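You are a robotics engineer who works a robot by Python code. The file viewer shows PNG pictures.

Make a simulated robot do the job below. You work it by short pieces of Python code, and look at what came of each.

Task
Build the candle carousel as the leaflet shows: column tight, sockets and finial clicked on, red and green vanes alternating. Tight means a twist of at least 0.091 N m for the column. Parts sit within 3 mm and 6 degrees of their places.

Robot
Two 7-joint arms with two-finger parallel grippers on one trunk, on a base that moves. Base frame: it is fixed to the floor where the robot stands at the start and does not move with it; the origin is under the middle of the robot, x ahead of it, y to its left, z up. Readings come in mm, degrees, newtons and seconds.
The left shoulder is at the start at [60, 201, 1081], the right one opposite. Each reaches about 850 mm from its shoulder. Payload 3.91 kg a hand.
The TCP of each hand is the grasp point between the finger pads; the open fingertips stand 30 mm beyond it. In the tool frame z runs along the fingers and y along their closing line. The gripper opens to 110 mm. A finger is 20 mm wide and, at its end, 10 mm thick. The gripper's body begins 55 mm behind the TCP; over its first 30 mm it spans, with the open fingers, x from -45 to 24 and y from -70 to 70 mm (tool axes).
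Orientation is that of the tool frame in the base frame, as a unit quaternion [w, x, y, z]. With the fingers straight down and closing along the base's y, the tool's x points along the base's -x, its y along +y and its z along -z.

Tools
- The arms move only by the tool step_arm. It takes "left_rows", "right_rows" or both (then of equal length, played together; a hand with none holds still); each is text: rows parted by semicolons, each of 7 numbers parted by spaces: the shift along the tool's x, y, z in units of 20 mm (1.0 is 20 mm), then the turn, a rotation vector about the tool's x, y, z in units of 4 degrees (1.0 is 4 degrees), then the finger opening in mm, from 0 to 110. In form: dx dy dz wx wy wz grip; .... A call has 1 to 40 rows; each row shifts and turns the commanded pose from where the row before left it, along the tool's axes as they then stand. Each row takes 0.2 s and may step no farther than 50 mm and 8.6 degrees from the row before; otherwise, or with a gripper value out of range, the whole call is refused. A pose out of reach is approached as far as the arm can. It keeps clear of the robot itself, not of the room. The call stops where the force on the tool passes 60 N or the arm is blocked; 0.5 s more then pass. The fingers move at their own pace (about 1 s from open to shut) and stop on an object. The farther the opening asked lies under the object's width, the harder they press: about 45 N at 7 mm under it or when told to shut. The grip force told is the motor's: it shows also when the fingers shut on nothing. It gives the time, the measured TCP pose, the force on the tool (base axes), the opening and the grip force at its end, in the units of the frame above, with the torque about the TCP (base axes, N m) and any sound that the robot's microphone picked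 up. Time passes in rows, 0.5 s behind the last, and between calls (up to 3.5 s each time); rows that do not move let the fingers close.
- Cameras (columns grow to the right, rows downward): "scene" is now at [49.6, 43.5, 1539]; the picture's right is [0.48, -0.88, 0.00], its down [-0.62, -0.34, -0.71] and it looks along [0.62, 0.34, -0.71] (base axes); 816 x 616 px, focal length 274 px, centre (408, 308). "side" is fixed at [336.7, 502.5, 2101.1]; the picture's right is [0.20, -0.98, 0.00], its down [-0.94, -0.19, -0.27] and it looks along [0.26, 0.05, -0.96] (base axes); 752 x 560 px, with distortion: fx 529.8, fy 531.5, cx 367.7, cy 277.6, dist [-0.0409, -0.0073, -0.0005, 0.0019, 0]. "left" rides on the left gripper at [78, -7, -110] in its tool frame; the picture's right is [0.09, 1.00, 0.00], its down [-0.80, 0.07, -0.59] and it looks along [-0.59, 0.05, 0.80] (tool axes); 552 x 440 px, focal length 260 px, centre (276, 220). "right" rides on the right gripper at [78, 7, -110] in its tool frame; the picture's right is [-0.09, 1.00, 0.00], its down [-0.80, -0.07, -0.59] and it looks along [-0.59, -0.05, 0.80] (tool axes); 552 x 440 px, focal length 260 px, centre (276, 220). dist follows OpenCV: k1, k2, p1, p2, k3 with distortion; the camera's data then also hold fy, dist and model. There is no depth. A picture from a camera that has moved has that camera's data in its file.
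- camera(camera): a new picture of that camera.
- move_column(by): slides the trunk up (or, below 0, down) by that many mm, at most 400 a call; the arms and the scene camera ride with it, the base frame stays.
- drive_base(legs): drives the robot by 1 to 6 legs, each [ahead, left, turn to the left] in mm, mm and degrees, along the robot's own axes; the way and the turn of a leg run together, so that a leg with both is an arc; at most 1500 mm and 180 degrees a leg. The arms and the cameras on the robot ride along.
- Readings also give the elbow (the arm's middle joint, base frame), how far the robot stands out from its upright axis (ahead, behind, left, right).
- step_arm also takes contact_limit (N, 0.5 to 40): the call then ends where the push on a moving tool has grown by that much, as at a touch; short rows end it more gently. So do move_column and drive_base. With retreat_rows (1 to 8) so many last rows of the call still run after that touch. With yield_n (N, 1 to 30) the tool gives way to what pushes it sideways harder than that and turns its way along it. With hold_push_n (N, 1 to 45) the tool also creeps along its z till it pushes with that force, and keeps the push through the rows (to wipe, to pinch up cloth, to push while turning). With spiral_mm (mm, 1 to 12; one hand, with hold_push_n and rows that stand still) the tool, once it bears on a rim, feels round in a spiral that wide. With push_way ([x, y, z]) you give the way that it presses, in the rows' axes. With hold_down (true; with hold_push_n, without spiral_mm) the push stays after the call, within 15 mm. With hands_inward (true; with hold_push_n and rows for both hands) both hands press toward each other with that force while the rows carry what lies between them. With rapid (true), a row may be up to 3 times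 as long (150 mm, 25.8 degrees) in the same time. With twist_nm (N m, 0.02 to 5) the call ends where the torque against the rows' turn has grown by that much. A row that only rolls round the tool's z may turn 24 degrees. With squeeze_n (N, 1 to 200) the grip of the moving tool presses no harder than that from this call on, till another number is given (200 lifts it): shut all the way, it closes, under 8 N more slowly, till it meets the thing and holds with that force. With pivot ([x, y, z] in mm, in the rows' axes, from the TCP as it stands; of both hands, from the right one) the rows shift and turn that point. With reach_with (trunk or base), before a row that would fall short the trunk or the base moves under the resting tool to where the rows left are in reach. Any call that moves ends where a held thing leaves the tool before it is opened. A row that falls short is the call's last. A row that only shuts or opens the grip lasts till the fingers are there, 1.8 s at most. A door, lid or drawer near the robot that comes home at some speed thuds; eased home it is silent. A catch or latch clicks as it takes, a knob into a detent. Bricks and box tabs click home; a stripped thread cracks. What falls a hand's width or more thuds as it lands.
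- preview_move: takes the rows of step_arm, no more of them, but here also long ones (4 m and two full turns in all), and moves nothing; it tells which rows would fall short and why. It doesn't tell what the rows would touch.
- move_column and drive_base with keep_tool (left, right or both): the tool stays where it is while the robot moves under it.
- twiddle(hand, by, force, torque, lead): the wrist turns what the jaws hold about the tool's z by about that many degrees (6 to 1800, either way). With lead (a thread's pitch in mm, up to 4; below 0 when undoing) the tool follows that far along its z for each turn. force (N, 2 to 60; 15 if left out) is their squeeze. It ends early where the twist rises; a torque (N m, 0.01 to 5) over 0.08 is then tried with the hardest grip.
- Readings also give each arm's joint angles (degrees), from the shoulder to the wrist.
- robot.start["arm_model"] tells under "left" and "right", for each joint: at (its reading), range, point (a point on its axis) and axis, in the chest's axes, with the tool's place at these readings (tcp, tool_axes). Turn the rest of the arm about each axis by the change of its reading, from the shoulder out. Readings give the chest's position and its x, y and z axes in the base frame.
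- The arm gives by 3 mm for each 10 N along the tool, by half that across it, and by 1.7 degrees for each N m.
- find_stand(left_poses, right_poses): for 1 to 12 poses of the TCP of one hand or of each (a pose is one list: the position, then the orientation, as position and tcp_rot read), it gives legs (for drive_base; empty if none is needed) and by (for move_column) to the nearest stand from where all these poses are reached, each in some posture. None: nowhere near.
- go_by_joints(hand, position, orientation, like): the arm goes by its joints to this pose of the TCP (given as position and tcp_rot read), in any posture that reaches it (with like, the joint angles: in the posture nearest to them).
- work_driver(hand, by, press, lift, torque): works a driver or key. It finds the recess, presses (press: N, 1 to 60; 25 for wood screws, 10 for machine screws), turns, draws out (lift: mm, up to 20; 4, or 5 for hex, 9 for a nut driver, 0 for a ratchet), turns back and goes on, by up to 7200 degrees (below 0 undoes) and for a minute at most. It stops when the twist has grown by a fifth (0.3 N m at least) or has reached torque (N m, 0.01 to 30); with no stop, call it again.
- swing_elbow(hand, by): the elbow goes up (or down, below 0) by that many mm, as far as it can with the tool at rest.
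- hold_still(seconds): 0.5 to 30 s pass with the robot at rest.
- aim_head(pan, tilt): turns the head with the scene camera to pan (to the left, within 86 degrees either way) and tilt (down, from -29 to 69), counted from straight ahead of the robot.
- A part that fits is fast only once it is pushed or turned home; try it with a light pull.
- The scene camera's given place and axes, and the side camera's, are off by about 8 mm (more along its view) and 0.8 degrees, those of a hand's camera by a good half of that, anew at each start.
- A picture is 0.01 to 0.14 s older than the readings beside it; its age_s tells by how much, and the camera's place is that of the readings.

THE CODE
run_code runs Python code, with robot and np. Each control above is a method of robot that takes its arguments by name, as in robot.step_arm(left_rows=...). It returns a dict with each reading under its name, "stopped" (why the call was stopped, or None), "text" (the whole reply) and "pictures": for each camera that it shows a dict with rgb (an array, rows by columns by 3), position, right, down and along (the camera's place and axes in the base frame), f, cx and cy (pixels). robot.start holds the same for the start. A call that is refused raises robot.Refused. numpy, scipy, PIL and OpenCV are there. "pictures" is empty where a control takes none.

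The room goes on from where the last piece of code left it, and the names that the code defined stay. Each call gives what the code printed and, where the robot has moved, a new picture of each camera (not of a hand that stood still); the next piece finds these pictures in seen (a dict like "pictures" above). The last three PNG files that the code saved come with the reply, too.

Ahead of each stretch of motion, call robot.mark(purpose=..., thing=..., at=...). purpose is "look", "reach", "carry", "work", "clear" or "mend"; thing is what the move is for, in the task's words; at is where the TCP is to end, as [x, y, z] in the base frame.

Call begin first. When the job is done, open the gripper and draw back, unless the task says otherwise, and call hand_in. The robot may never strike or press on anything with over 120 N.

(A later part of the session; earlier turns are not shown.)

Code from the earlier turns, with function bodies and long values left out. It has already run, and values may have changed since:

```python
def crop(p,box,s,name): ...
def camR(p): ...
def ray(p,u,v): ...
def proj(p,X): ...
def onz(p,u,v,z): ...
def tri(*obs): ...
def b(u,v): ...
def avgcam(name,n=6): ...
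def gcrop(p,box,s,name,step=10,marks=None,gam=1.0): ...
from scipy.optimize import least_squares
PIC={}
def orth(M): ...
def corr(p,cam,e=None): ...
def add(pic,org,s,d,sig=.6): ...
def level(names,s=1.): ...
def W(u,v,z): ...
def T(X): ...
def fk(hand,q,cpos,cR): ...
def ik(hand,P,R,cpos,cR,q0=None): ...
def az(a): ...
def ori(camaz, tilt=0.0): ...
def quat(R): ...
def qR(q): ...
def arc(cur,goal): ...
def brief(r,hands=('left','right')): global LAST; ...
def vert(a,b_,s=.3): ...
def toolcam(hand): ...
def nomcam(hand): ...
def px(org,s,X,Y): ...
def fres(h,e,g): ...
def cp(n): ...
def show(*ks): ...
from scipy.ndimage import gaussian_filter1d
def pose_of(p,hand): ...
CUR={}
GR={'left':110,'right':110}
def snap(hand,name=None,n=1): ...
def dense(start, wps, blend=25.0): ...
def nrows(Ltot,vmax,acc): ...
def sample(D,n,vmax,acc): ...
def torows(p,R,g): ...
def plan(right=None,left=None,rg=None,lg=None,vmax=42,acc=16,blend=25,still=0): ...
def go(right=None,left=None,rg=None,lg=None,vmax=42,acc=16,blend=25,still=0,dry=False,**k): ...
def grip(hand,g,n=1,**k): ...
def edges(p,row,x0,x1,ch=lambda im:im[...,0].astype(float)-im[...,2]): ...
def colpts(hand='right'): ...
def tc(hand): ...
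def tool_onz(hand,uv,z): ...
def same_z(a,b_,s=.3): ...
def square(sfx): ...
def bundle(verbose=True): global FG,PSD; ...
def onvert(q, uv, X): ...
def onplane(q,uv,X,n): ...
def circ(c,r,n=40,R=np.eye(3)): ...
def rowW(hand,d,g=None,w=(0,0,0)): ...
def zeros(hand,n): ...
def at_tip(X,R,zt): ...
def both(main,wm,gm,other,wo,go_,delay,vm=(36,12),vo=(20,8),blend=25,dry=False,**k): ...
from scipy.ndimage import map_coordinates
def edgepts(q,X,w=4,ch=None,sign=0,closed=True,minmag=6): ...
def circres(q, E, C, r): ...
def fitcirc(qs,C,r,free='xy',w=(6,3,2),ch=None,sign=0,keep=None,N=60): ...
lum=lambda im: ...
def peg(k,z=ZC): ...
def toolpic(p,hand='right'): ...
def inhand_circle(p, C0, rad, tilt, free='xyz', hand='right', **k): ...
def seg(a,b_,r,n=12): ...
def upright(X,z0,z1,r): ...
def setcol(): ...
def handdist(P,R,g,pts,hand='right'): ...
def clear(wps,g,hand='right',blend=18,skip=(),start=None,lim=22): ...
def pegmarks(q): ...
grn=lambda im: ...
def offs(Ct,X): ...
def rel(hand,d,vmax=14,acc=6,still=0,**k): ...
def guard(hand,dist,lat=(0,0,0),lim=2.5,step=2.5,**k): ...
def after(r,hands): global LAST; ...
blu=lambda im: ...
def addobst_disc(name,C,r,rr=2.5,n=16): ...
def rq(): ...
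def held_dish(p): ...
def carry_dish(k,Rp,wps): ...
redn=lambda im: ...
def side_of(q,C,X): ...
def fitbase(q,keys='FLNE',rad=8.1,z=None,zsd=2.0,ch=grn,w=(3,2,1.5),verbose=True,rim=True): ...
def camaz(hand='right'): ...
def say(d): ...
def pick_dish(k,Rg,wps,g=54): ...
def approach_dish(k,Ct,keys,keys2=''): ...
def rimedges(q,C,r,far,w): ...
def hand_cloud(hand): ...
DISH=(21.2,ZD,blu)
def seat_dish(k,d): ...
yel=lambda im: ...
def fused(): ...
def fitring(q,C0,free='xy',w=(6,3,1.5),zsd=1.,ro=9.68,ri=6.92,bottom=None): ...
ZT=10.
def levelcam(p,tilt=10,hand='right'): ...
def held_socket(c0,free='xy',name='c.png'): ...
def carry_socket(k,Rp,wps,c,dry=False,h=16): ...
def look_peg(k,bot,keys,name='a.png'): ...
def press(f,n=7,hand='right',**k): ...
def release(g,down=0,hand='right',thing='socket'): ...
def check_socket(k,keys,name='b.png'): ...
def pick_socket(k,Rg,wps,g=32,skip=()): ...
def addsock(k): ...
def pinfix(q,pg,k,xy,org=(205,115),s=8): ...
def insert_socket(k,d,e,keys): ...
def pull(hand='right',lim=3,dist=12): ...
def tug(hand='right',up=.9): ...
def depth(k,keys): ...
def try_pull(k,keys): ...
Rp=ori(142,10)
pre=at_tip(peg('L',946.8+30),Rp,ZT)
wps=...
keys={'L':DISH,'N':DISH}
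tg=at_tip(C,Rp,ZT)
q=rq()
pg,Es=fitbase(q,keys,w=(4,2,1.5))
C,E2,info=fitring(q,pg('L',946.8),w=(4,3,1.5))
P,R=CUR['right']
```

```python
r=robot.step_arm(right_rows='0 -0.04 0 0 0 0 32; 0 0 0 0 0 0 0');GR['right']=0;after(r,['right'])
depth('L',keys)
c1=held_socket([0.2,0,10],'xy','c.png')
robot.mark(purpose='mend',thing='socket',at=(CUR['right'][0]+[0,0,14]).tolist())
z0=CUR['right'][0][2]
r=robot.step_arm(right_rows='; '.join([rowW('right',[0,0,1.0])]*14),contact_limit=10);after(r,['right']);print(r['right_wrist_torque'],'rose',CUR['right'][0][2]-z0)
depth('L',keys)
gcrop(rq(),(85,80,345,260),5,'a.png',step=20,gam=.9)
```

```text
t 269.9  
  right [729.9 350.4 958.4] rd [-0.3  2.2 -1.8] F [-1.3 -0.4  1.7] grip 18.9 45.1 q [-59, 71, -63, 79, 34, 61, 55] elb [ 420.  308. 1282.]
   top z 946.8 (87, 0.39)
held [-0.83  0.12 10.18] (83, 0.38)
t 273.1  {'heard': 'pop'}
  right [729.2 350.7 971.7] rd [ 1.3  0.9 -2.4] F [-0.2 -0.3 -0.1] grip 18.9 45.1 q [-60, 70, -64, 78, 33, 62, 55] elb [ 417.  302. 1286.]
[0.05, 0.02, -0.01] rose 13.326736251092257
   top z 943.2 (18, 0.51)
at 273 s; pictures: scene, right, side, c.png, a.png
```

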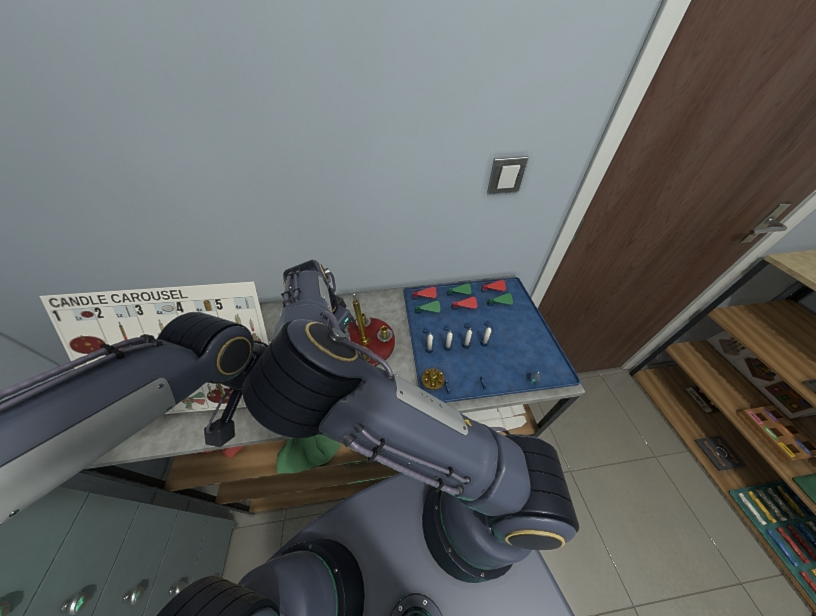

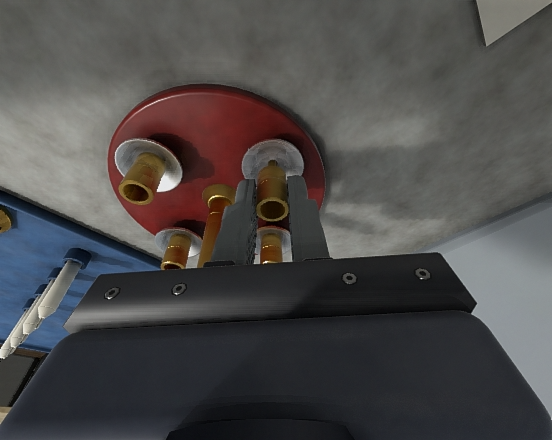

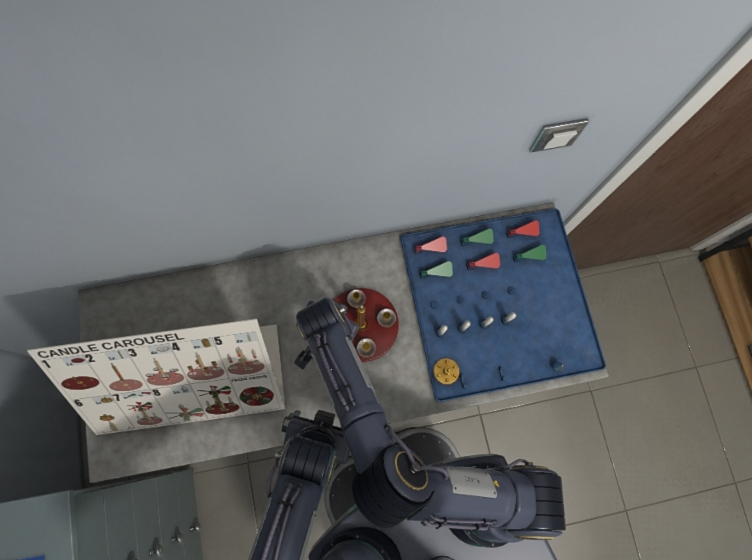

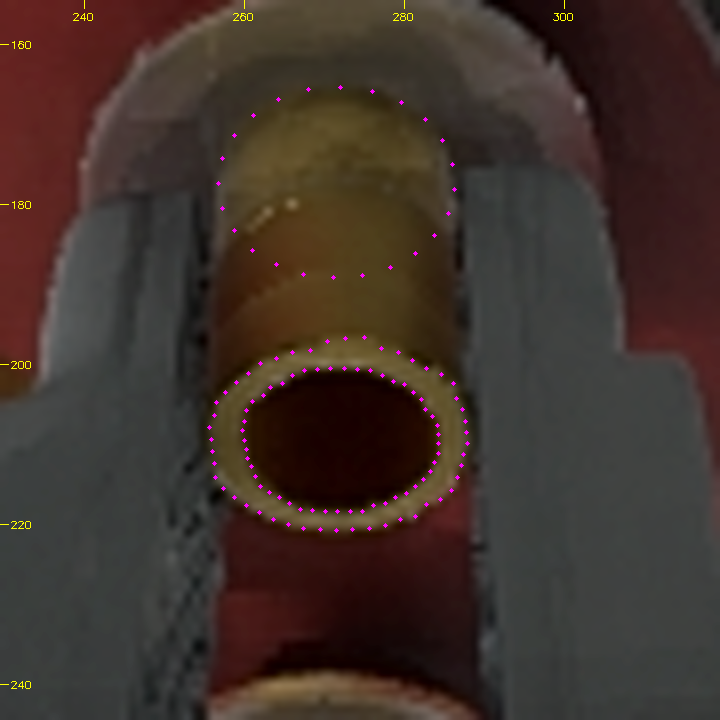

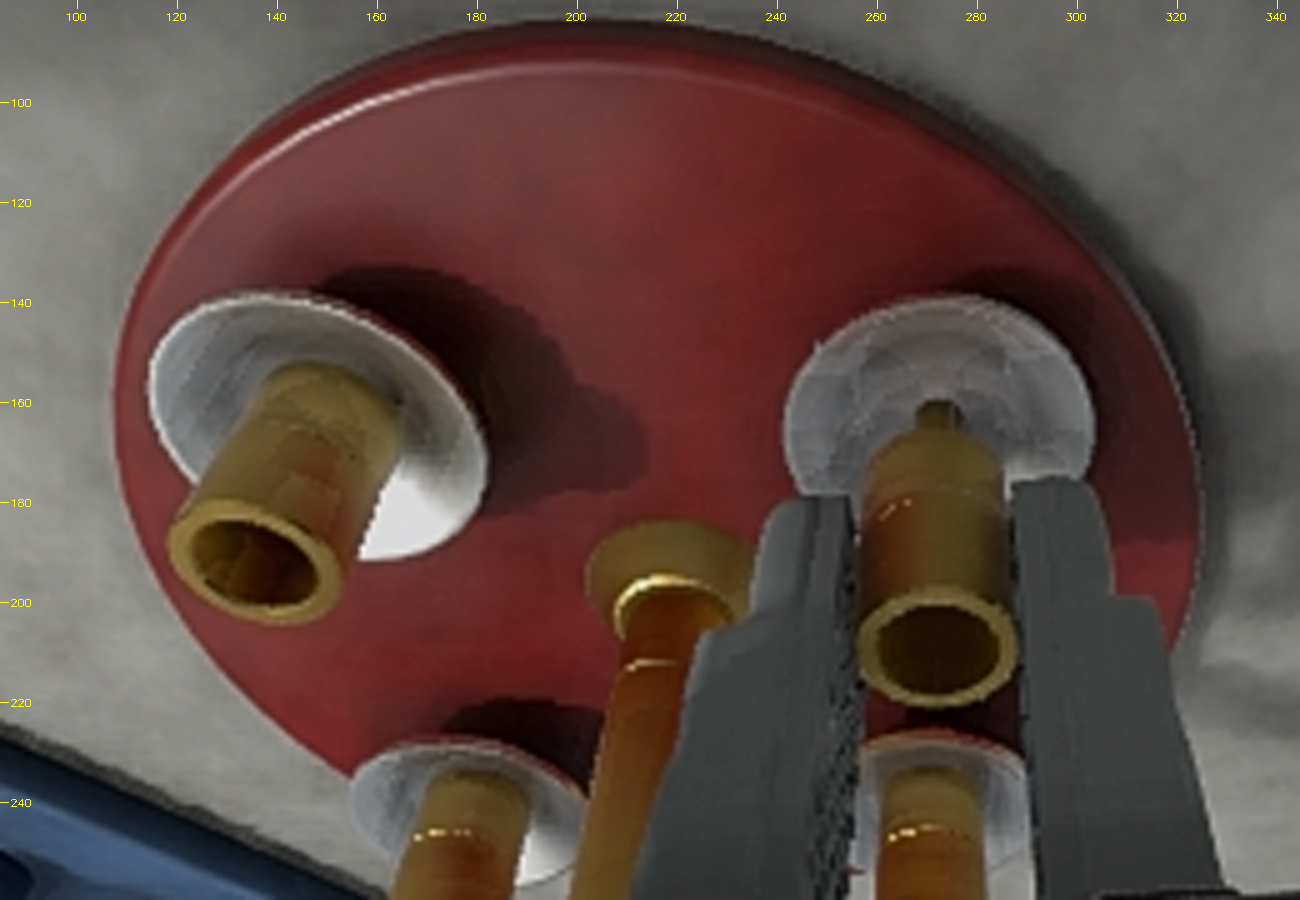

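```python
c1=held_socket(c1,'xy','c.png');bot=c1+ori(0,10).T@np.array([0,0,-30.])
d,pg,q=look_peg('L',bot,keys,'a.png')
```

```text
held [-0.79  0.13 10.17] (83, 0.44)
base fit [-0.5   0.69  1.07] -0.08 86 0.27
   to camera 0.86 right 0.50 down 3.16
at 273 s; pictures: c.png, a.png
```

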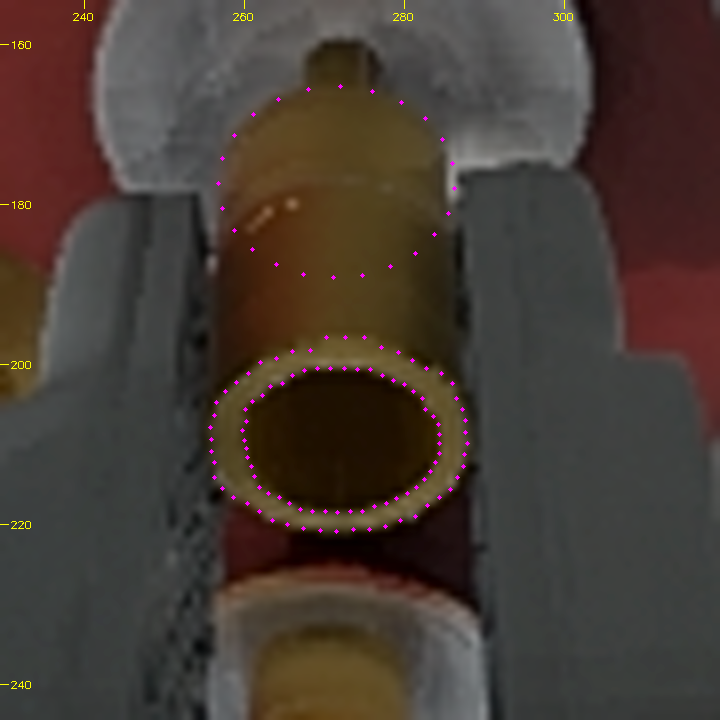

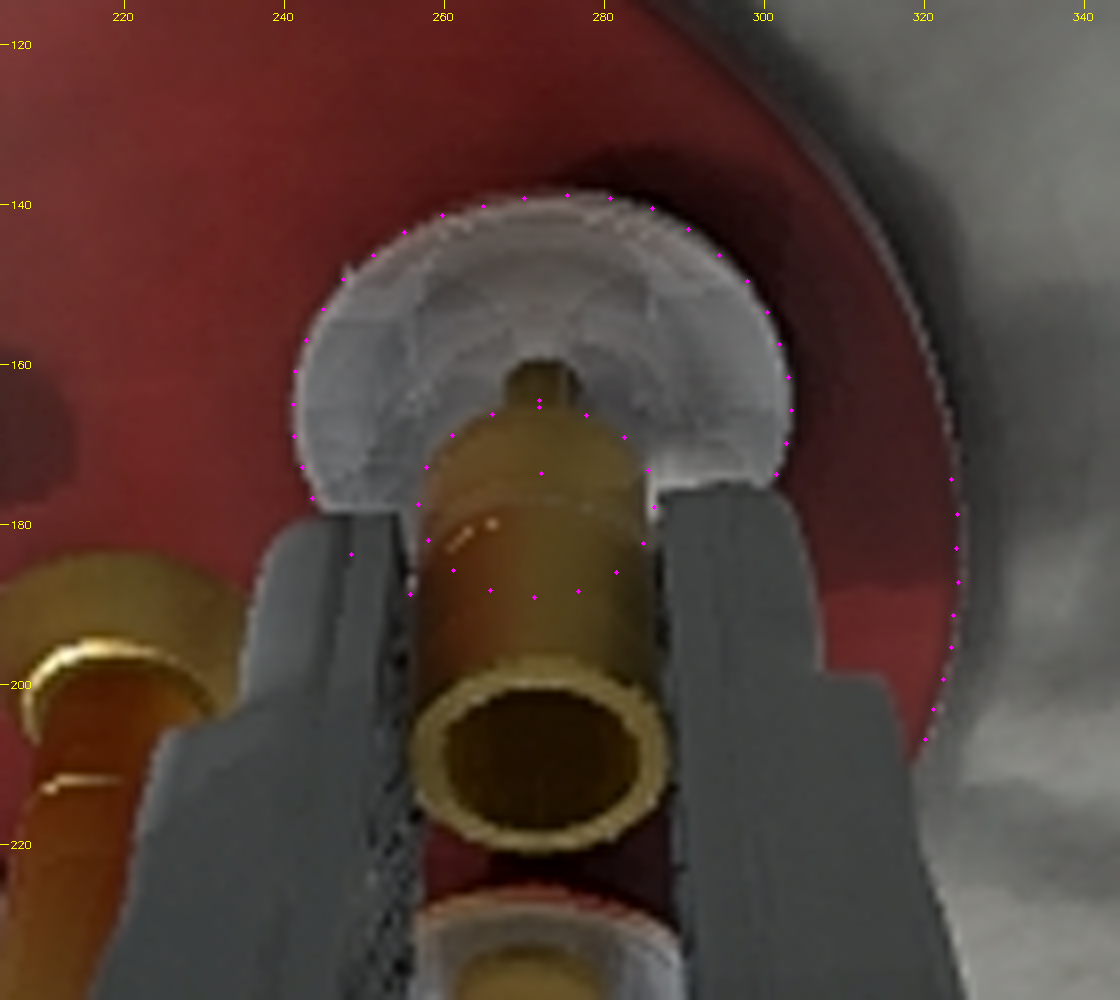

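```python
robot.mark(purpose='mend',thing='socket',at=(CUR['right'][0]-[0,0,14]).tolist())
r=guard('right',-d[2]+5,lat=[d[0]*.7,d[1]*.7,0],lim=5,step=2)
d,pg,q=look_peg('L',bot,keys,'b.png')
if d[2]>2:
    robot.mark(purpose='work',thing='socket',at=(CUR['right'][0]-[0,0,6]).tolist())
    r=press(20,7);d,pg,q=look_peg('L',bot,keys,'c.png');depth('L',keys)
```

```text
t 274.4  
  right [729.5 351.8 964.1] rd [ 0.   0.7 -1.6] F [-1.7 -0.5  4. ] grip 18.9 45.0 q [-59, 70, -63, 78, 33, 61, 55] elb [ 419.  307. 1285.]
   sank 7.6 of 8.16367310302519
base fit [-0.1   0.54  0.36] -0.14 75 0.17
   to camera -0.11 right -0.24 down -3.77
t 276.0  {'right_mean force': [-2.44, -2.06, 13.34], 'heard': 'snap'}
  right [730.8 351.9 957.7] rd [-0.1  0.1 -2.2] F [-3.4 -1.9 19.1] grip 18.9 45.2 q [-59, 71, -63, 78, 34, 60, 55] elb [ 421.  310. 1282.]
   sank 6.4
base fit [1.28 0.43 0.78] -0.12 73 0.19
   to camera -0.16 right -0.52 down -10.56
   top z 946.8 (90, 0.44)
at 276 s; pictures: scene, right, side, b.png, c.png
```

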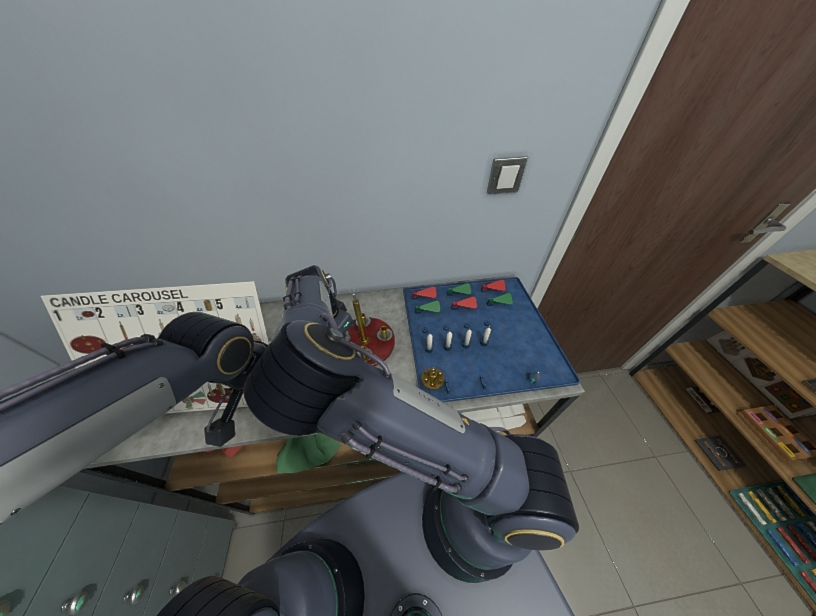

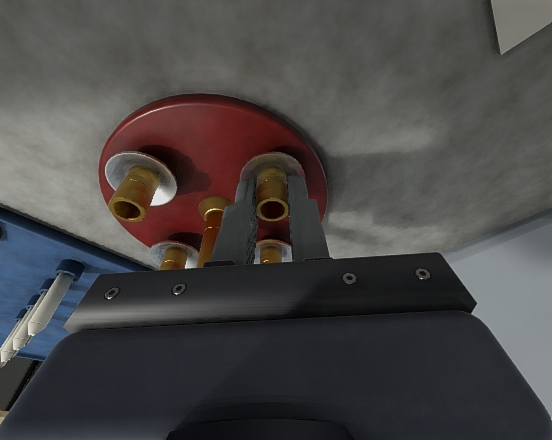

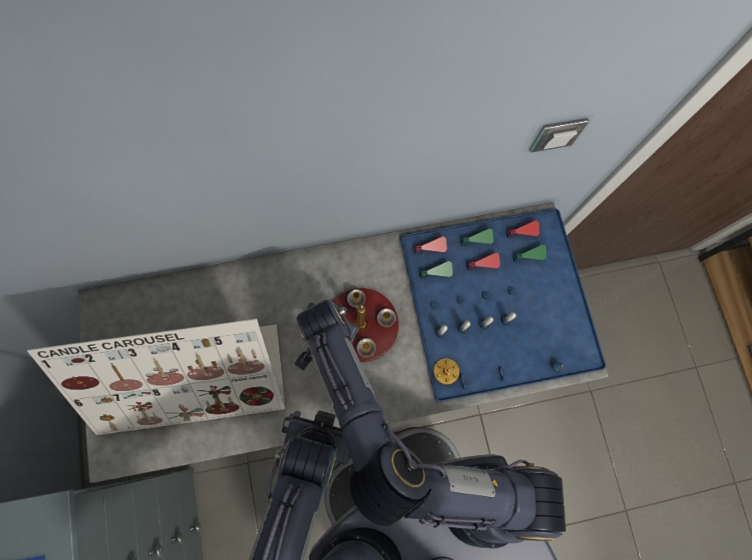

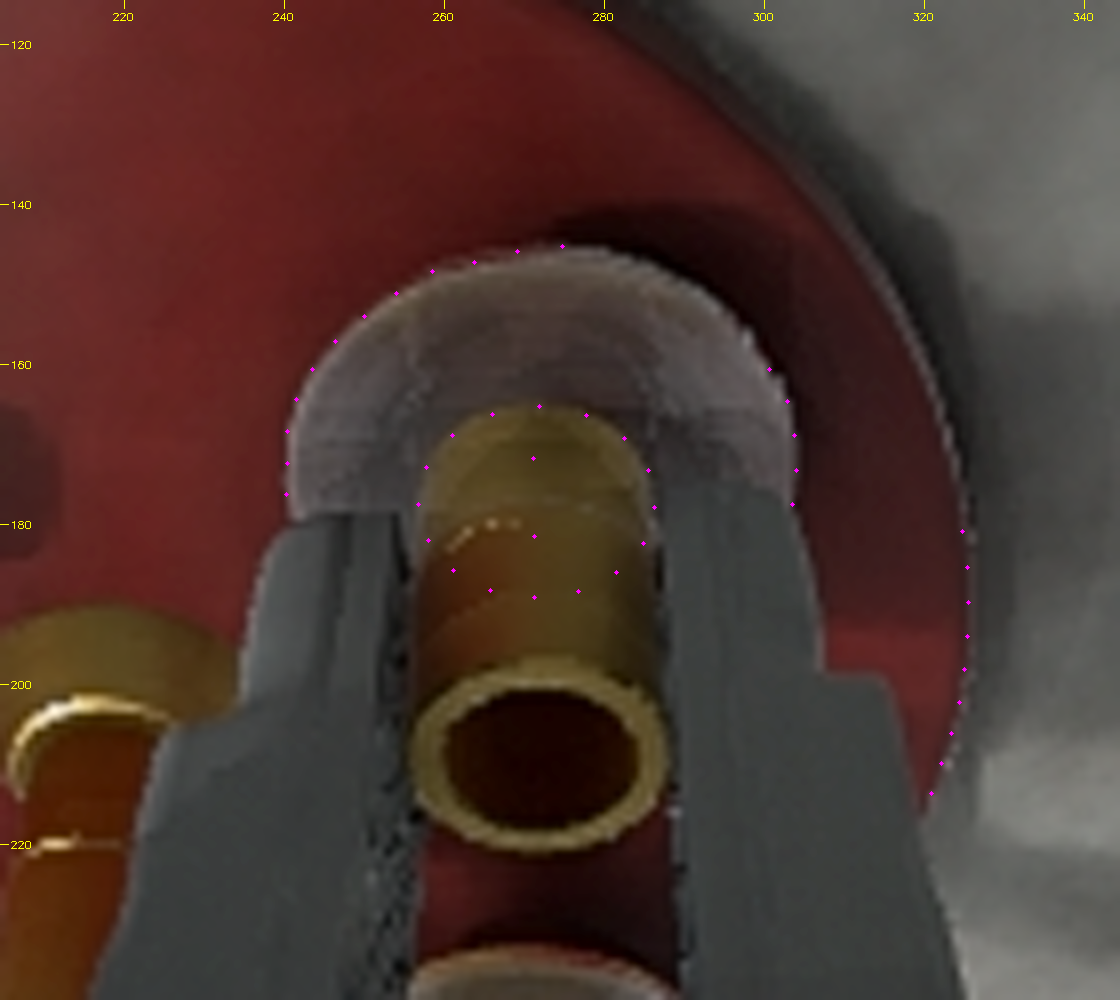

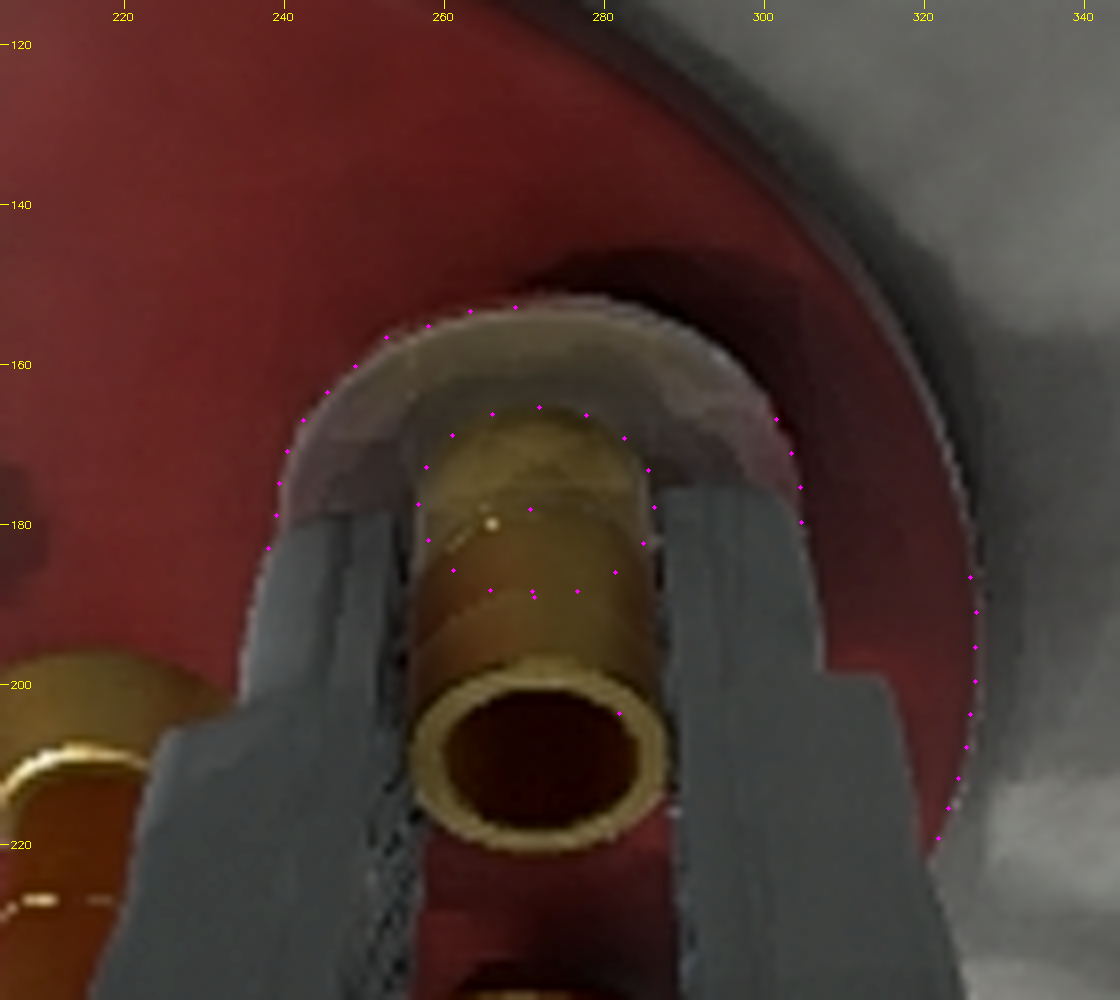

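```python
r=pull('right',3,7);print(depth('L',keys))
```

```text
t 276.9 STOP stopped in row 2 (right hand): the force on the tool changed by as much as was asked; the commanded pose now l 
  right [730.3 351.6 957. ] rd [ 0.5  0.4 -1.5] F [-3.3  0.4  0.6] grip 18.9 45.0 q [-59, 71, -63, 79, 33, 61, 55] elb [ 421.  309. 1282.]
   rose -0.6
   top z 946.9 (87, 0.44)
946.9493931514809
at 277 s; pictures: scene, side
```

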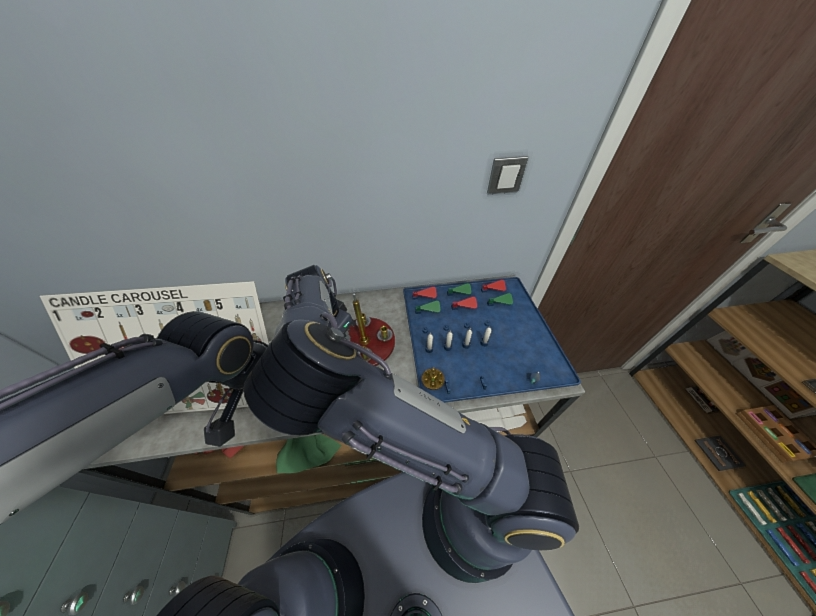

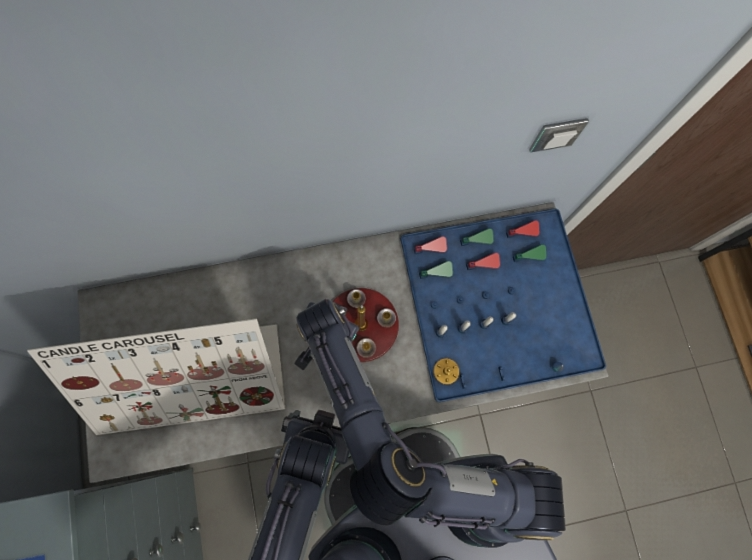

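```python
r=robot.step_arm(right_rows='; '.join([rowW('right',[0,0,.6])]*6),contact_limit=2.5);after(r,['right']);print(r['right_wrist_torque']);depth('L',keys)
```

```text
t 278.0 STOP stopped in row 3 (right hand): the force on the tool changed by as much as was asked; the commanded pose now l 
  right [730.2 351.6 957.1] rd [ 0.5  0.5 -1.5] F [ 1.1 -0.5 -1.8] grip 18.9 45.2 q [-59, 70, -63, 79, 33, 60, 56] elb [ 420.  307. 1284.]
[0.02, 0.02, -0.01]
   top z 946.9 (88, 0.44)
at 278 s; pictures: scene, side
```

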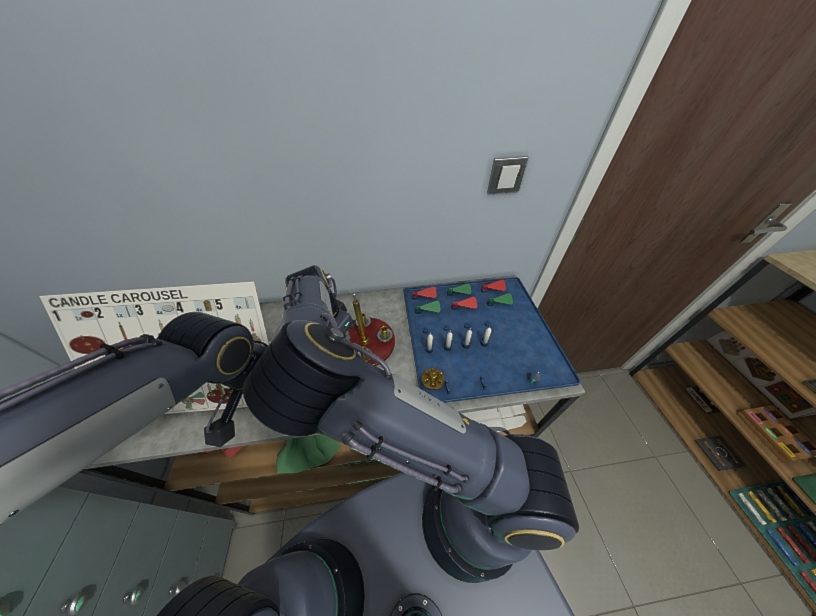

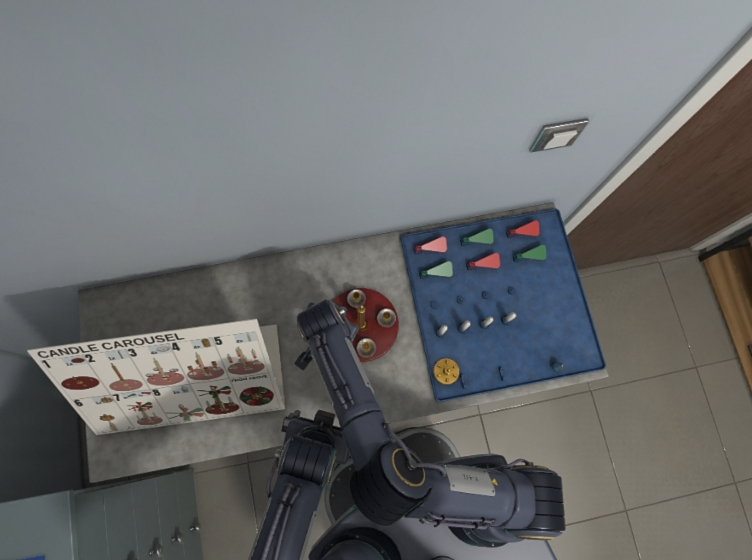

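```python
q=cp('rc');print(T(q['position']))
Cs={'c1':(681,116.6),'c2':(681.5,65),'c3':(681,12.8),'c4':(680.3,-40)}
mk=np.array([proj(q,W(*Cs[k],z)) for k in Cs for z in(900,912,971,978)]);print(mk.round())
gcrop(q,(0,0,552,330),3,'a.png',step=20,marks=mk)
q2=cp('r17');print(T(q2['position']))
gcrop(q2,(0,0,552,330),3,'b.png',step=20,marks=np.array([proj(q2,W(*Cs[k],z)) for k in Cs for z in(900,912,971,978)]))
```

```text
[ 646.29  -39.78 1035.05]
[[ 753. -112.]
 [ 804. -118.]
 [1395. -187.]
 [1564. -207.]
 [ 567.  -44.]
 [ 595.  -43.]
 [ 874.  -33.]
 [ 942.  -30.]
 [ 417.    8.]
 [ 430.   13.]
 [ 543.   61.]
 [ 568.   72.]
 [ 292.   51.]
 [ 294.   59.]
 [ 309.  127.]
 [ 312.  141.]]
[ 722.32  129.69 1080.37]
at 278 s; pictures: a.png, b.png
```

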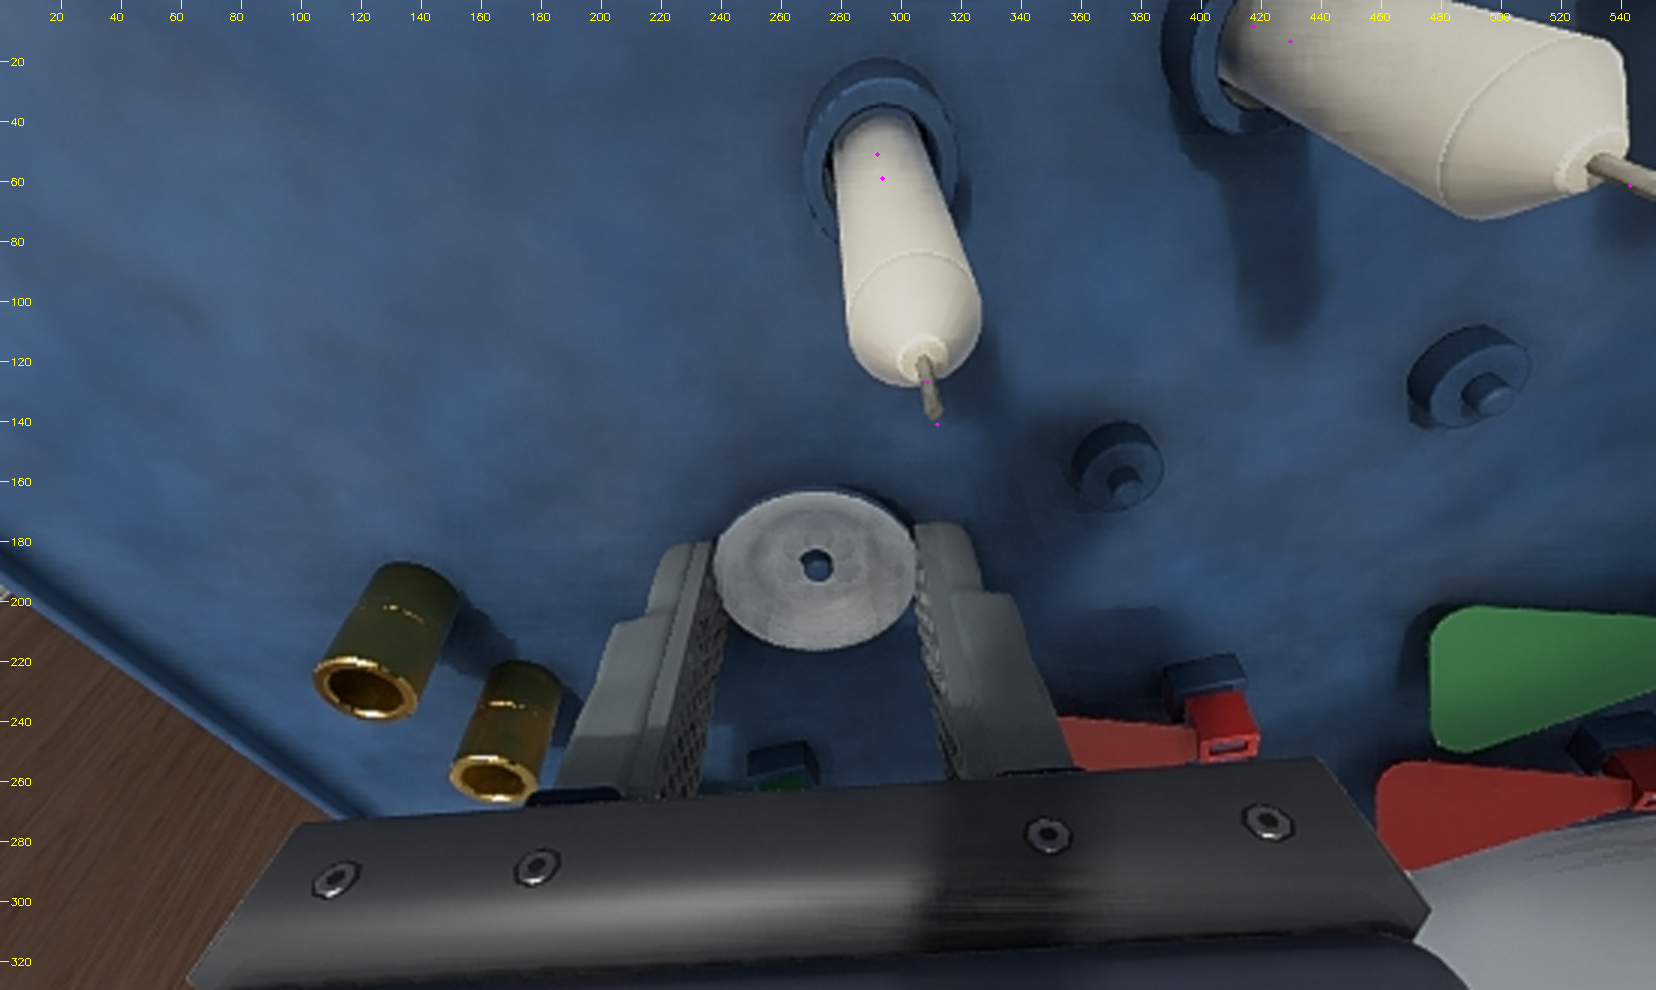

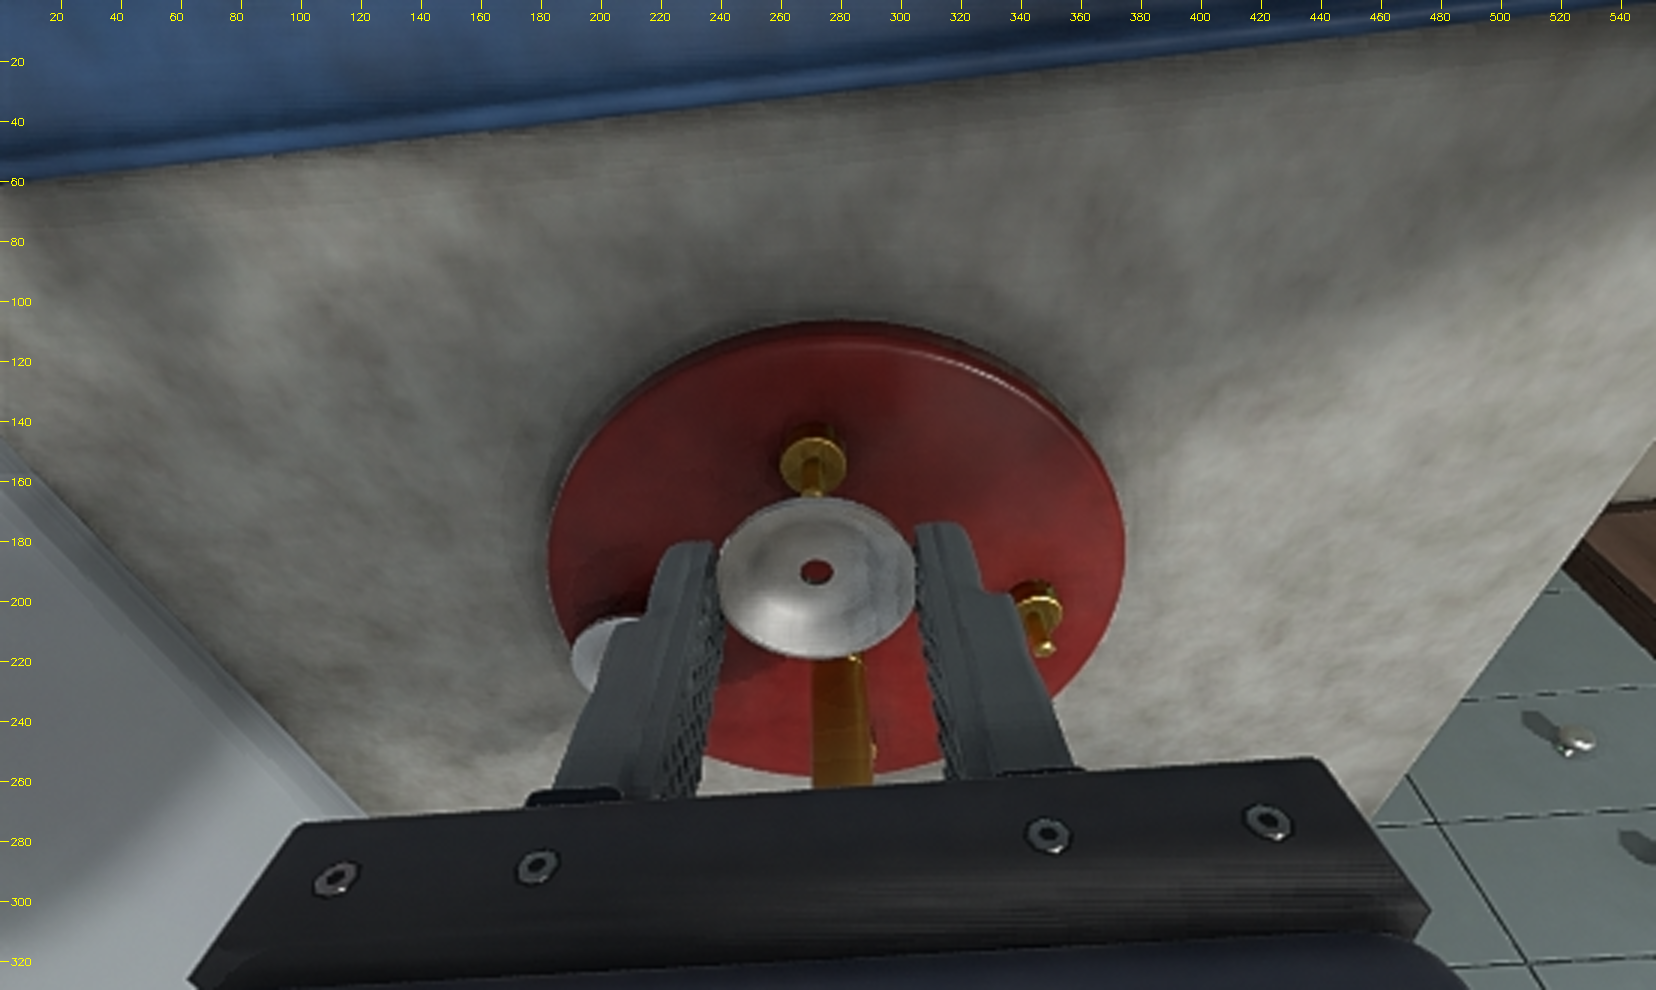

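```python
from scipy.spatial import ConvexHull
def hull2(uv): return uv[ConvexHull(uv).vertices]
def hulldist(H,E):
    a=H;b_=np.roll(H,-1,0);t=b_-a;L=np.linalg.norm(t,axis=1);ok=L>1e-6;a=a[ok];t=t[ok]/L[ok,None]
    n=np.c_[t[:,1],-t[:,0]];return ((E[:,None]-a[None])*n[None]).sum(2).max(1)
def hullsamp(H,ds=2.):
    a=np.vstack([H,H[:1]]);L=np.r_[0,np.cumsum(np.linalg.norm(np.diff(a,axis=0),axis=1))];s=np.arange(0,L[-1],ds)
    f=lambda s:np.c_[np.interp(s%L[-1],L,a[:,0]),np.interp(s%L[-1],L,a[:,1])]
    t=f(s+.7)-f(s-.7);t/=np.linalg.norm(t,axis=1)[:,None];return f(s),np.c_[t[:,1],-t[:,0]]
def edge2(im,uv,n,w,sign=0,minmag=5):
    s=np.arange(-w-1,w+1.01,.25);out=[];idx=[]
    if im.ndim==2: im=im[...,None]
    for i,(p,nn) in enumerate(zip(uv,n)):
        xy=p+s[:,None]*nn
        if xy.min()<1 or xy[:,0].max()>im.shape[1]-2 or xy[:,1].max()>im.shape[0]-2: continue
        pr=np.array([map_coordinates(im[...,c],[xy[:,1],xy[:,0]],order=1) for c in range(im.shape[2])]).T
        g=gaussian_filter1d(pr,2.5,axis=0,order=1,mode='nearest')*4
        m=np.linalg.norm(g,axis=1) if sign==0 else sign*g.sum(1)
        k=np.argmax(m[4:-4])+4
        if m[k]<minmag or k in(4,len(s)-5): continue
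        d=(m[k-1]-m[k+1])/(2*(m[k-1]-2*m[k]+m[k+1])-1e-9);out.append(p+(s[k]+.25*d)*nn);idx.append(i)
    return np.array(out).reshape(-1,2),np.array(idx,int)
def fithull(qs,model,x0,sd,ch,sign=-1,w=(5,3,1.5),keep=None,ds=2.):
    # model(x) -> list of convex point clouds
    if isinstance(qs,dict): qs=[qs]
    x0=np.array(x0,float);x=x0.copy();sd=np.array(sd,float);ims=[ch(q['rgb'].astype(float)) if ch else q['rgb'].astype(float) for q in qs]
    for ww in w:
        Es=[]
        for qi,(q,im) in enumerate(zip(qs,ims)):
            for j,X in enumerate(model(x)):
                uv,n=hullsamp(hull2(proj(q,X)),ds)
                if keep: m=keep(q,j,uv,n,x);uv=uv[m];n=n[m]
                E=edge2(im,uv,n,ww,sign)[0]
                if len(E): Es.append((qi,j,E))
        def f(x):
            M=model(x);return np.concatenate([hulldist(hull2(proj(qs[qi],M[j])),E) for qi,j,E in Es])
        s=least_squares(lambda y:np.r_[f(x0+y*sd),y*1.0],(x-x0)/sd,loss='cauchy',f_scale=.5 if ww<3 else 1.2,diff_step=None,x_scale=1.);x=x0+s.x*sd
    e=np.abs(f(x));return x,Es,(len(e),int((e<.7).sum()),round(float(np.median(e)),2))
def lathe(B,a,prof,n=48):
    a=np.array(a,float)/np.linalg.norm(a);e1=np.cross(a,[1,0.1,0]);e1/=np.linalg.norm(e1);R=np.array([e1,np.cross(a,e1),a]).T
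    return np.vstack([circ(np.array(B)+a*h,r_,n,R) for h,r_ in prof])
red=lambda im:im[...,0]
q=cp('rc')
# holder ring first
for z in(908,910,912):
    for k,c in(('c4',(680.3,-40)),):
        C,rr,Es,info=fitcirc(q,W(*c,z),7.6,'xyr',w=(4,2,1.5));print(z,T(C),rr,info)
def m(x): return [lathe(W(x[0],x[1],900),[*(W(x[2],x[3],0)[:2]/60),1],[(12,x[4]),(x[5],x[4]),(x[6],2.)])]
x,Es,info=fithull(q,m,[680.3,-40,0,0,6.6,60,68],[1,1,.3,.3,1,4,.01],red,keep=lambda q,j,uv,n,x:uv[:,1]>50)
print(x,info)
gcrop(q,(250,10,350,150),8,'a.png',step=10,marks=np.vstack([E for _,_,E in Es]+[proj(q,lathe(W(x[0],x[1],900),[0,0,1],[(x[5],x[4]),(x[6],2.)],20))]))
```

```text
908 [680.97 -39.94 908.  ] 6.890789271050885 (26, 0.27)
910 [680.44 -39.95 910.  ] 6.792616113291377 (24, 0.25)
912 [679.88 -39.93 912.  ] 6.674440618722124 (25, 0.25)
[678.38 -40.01   0.03   0.02   6.2   63.19  68.  ] (92, 92, 0.1)
at 278 s; pictures: a.png
```

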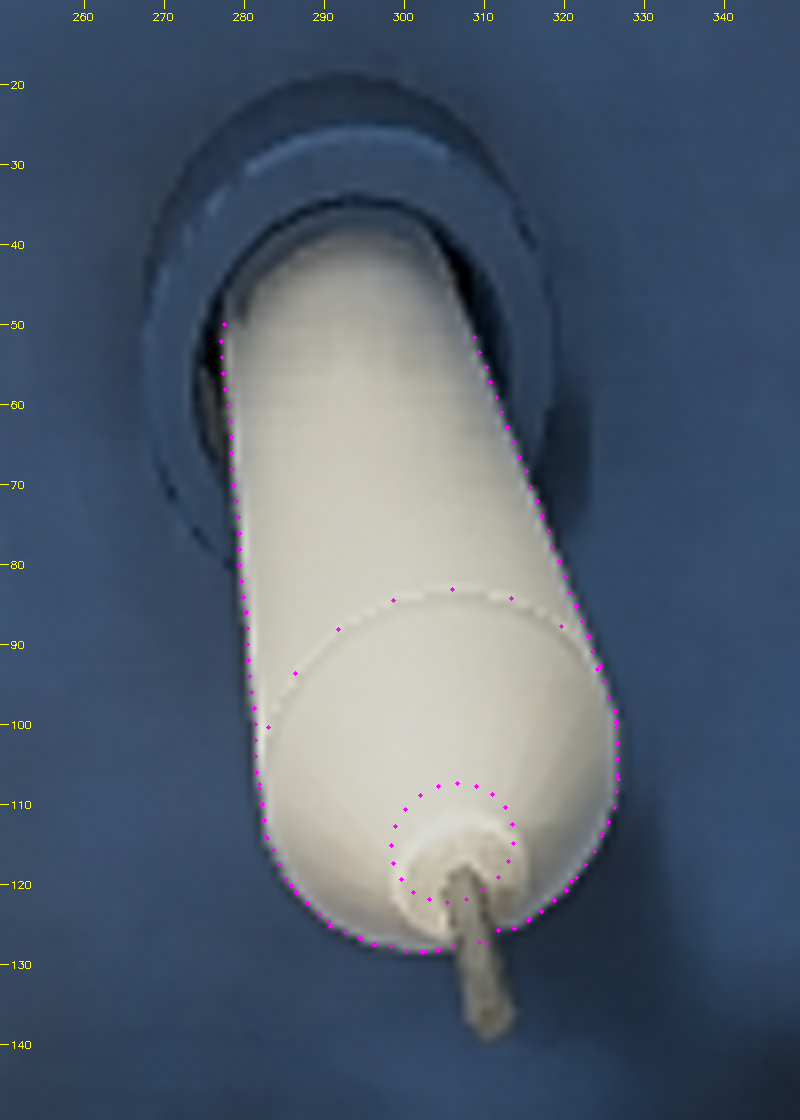

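```python
release(32,.2)
TL=12;ZT=20;ZG=952
P,R=CUR['right'];Rc=ori(170,TL)
pre=at_tip(W(*Cs['c1'],ZG+36),Rc,ZT)
wps=[(P+[0,0,42]+3*az(120),R),(W(675,350,1015),ori(148,10)),(W(645,270,1030),ori(165,11)),(pre+[0,0,22]+20*az(100),Rc),(pre,Rc)]
print(T(pre));clear(wps,32,blend=25,lim=40);go(right=wps,dry=True)
robot.mark(purpose='reach',thing='candle',at=pre.tolist())
r=go(right=wps,rg=30,still=2)
q=rq();PIC['rc1']=('right',snap('right',n=2))
gcrop(q,(170,90,400,270),5,'a.png',step=20,marks=np.array([proj(q,W(*Cs[k],z)) for k in Cs for z in(900,910,960,968,977)]))
```

```text
t 279.0  
  right [730.6 352.2 956.5] rd [ 0.8  0.1 -1.3] F [ 0.1 -0.4 -0.5] grip 32.5 0.0 q [-59, 71, -63, 78, 33, 61, 56] elb [ 419.  305. 1282.]
[ 676.9   117.32 1007.56]
clear {'column': (12.7, 'motor', 0.14), 'c1': (10.8, 'finger-1', 0.96), 'c2': (20.4, 'finger-1', 1.0), 'leaflet': (39.4, 'cam', 0.0), 'lefthand': (23.9, 'cam', 0.47), 'dishL': (3.6, 'finger+1', 0.0), 'dishN': (36.2, 'finger-1', 0.0), 'sockL': (4.8, 'finger-1', 0.04)}
11 rows; every row is in reach
t 281.9  {'right_mean force': [-0.01, 0.12, -0.1]}
  right [ 679.6  116.8 1007.5] rd [-0.7 -0.1 -0.9] F [1.1 1.  0.1] grip 30.3 0.0 q [-61, 34, -72, 116, 13, 39, 9] elb [ 391.  133. 1402.]
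   err [ 2.7 -0.5 -0. ] [0.3  0.15 0.3 ]
at 282 s; pictures: scene, right, side, a.png
```

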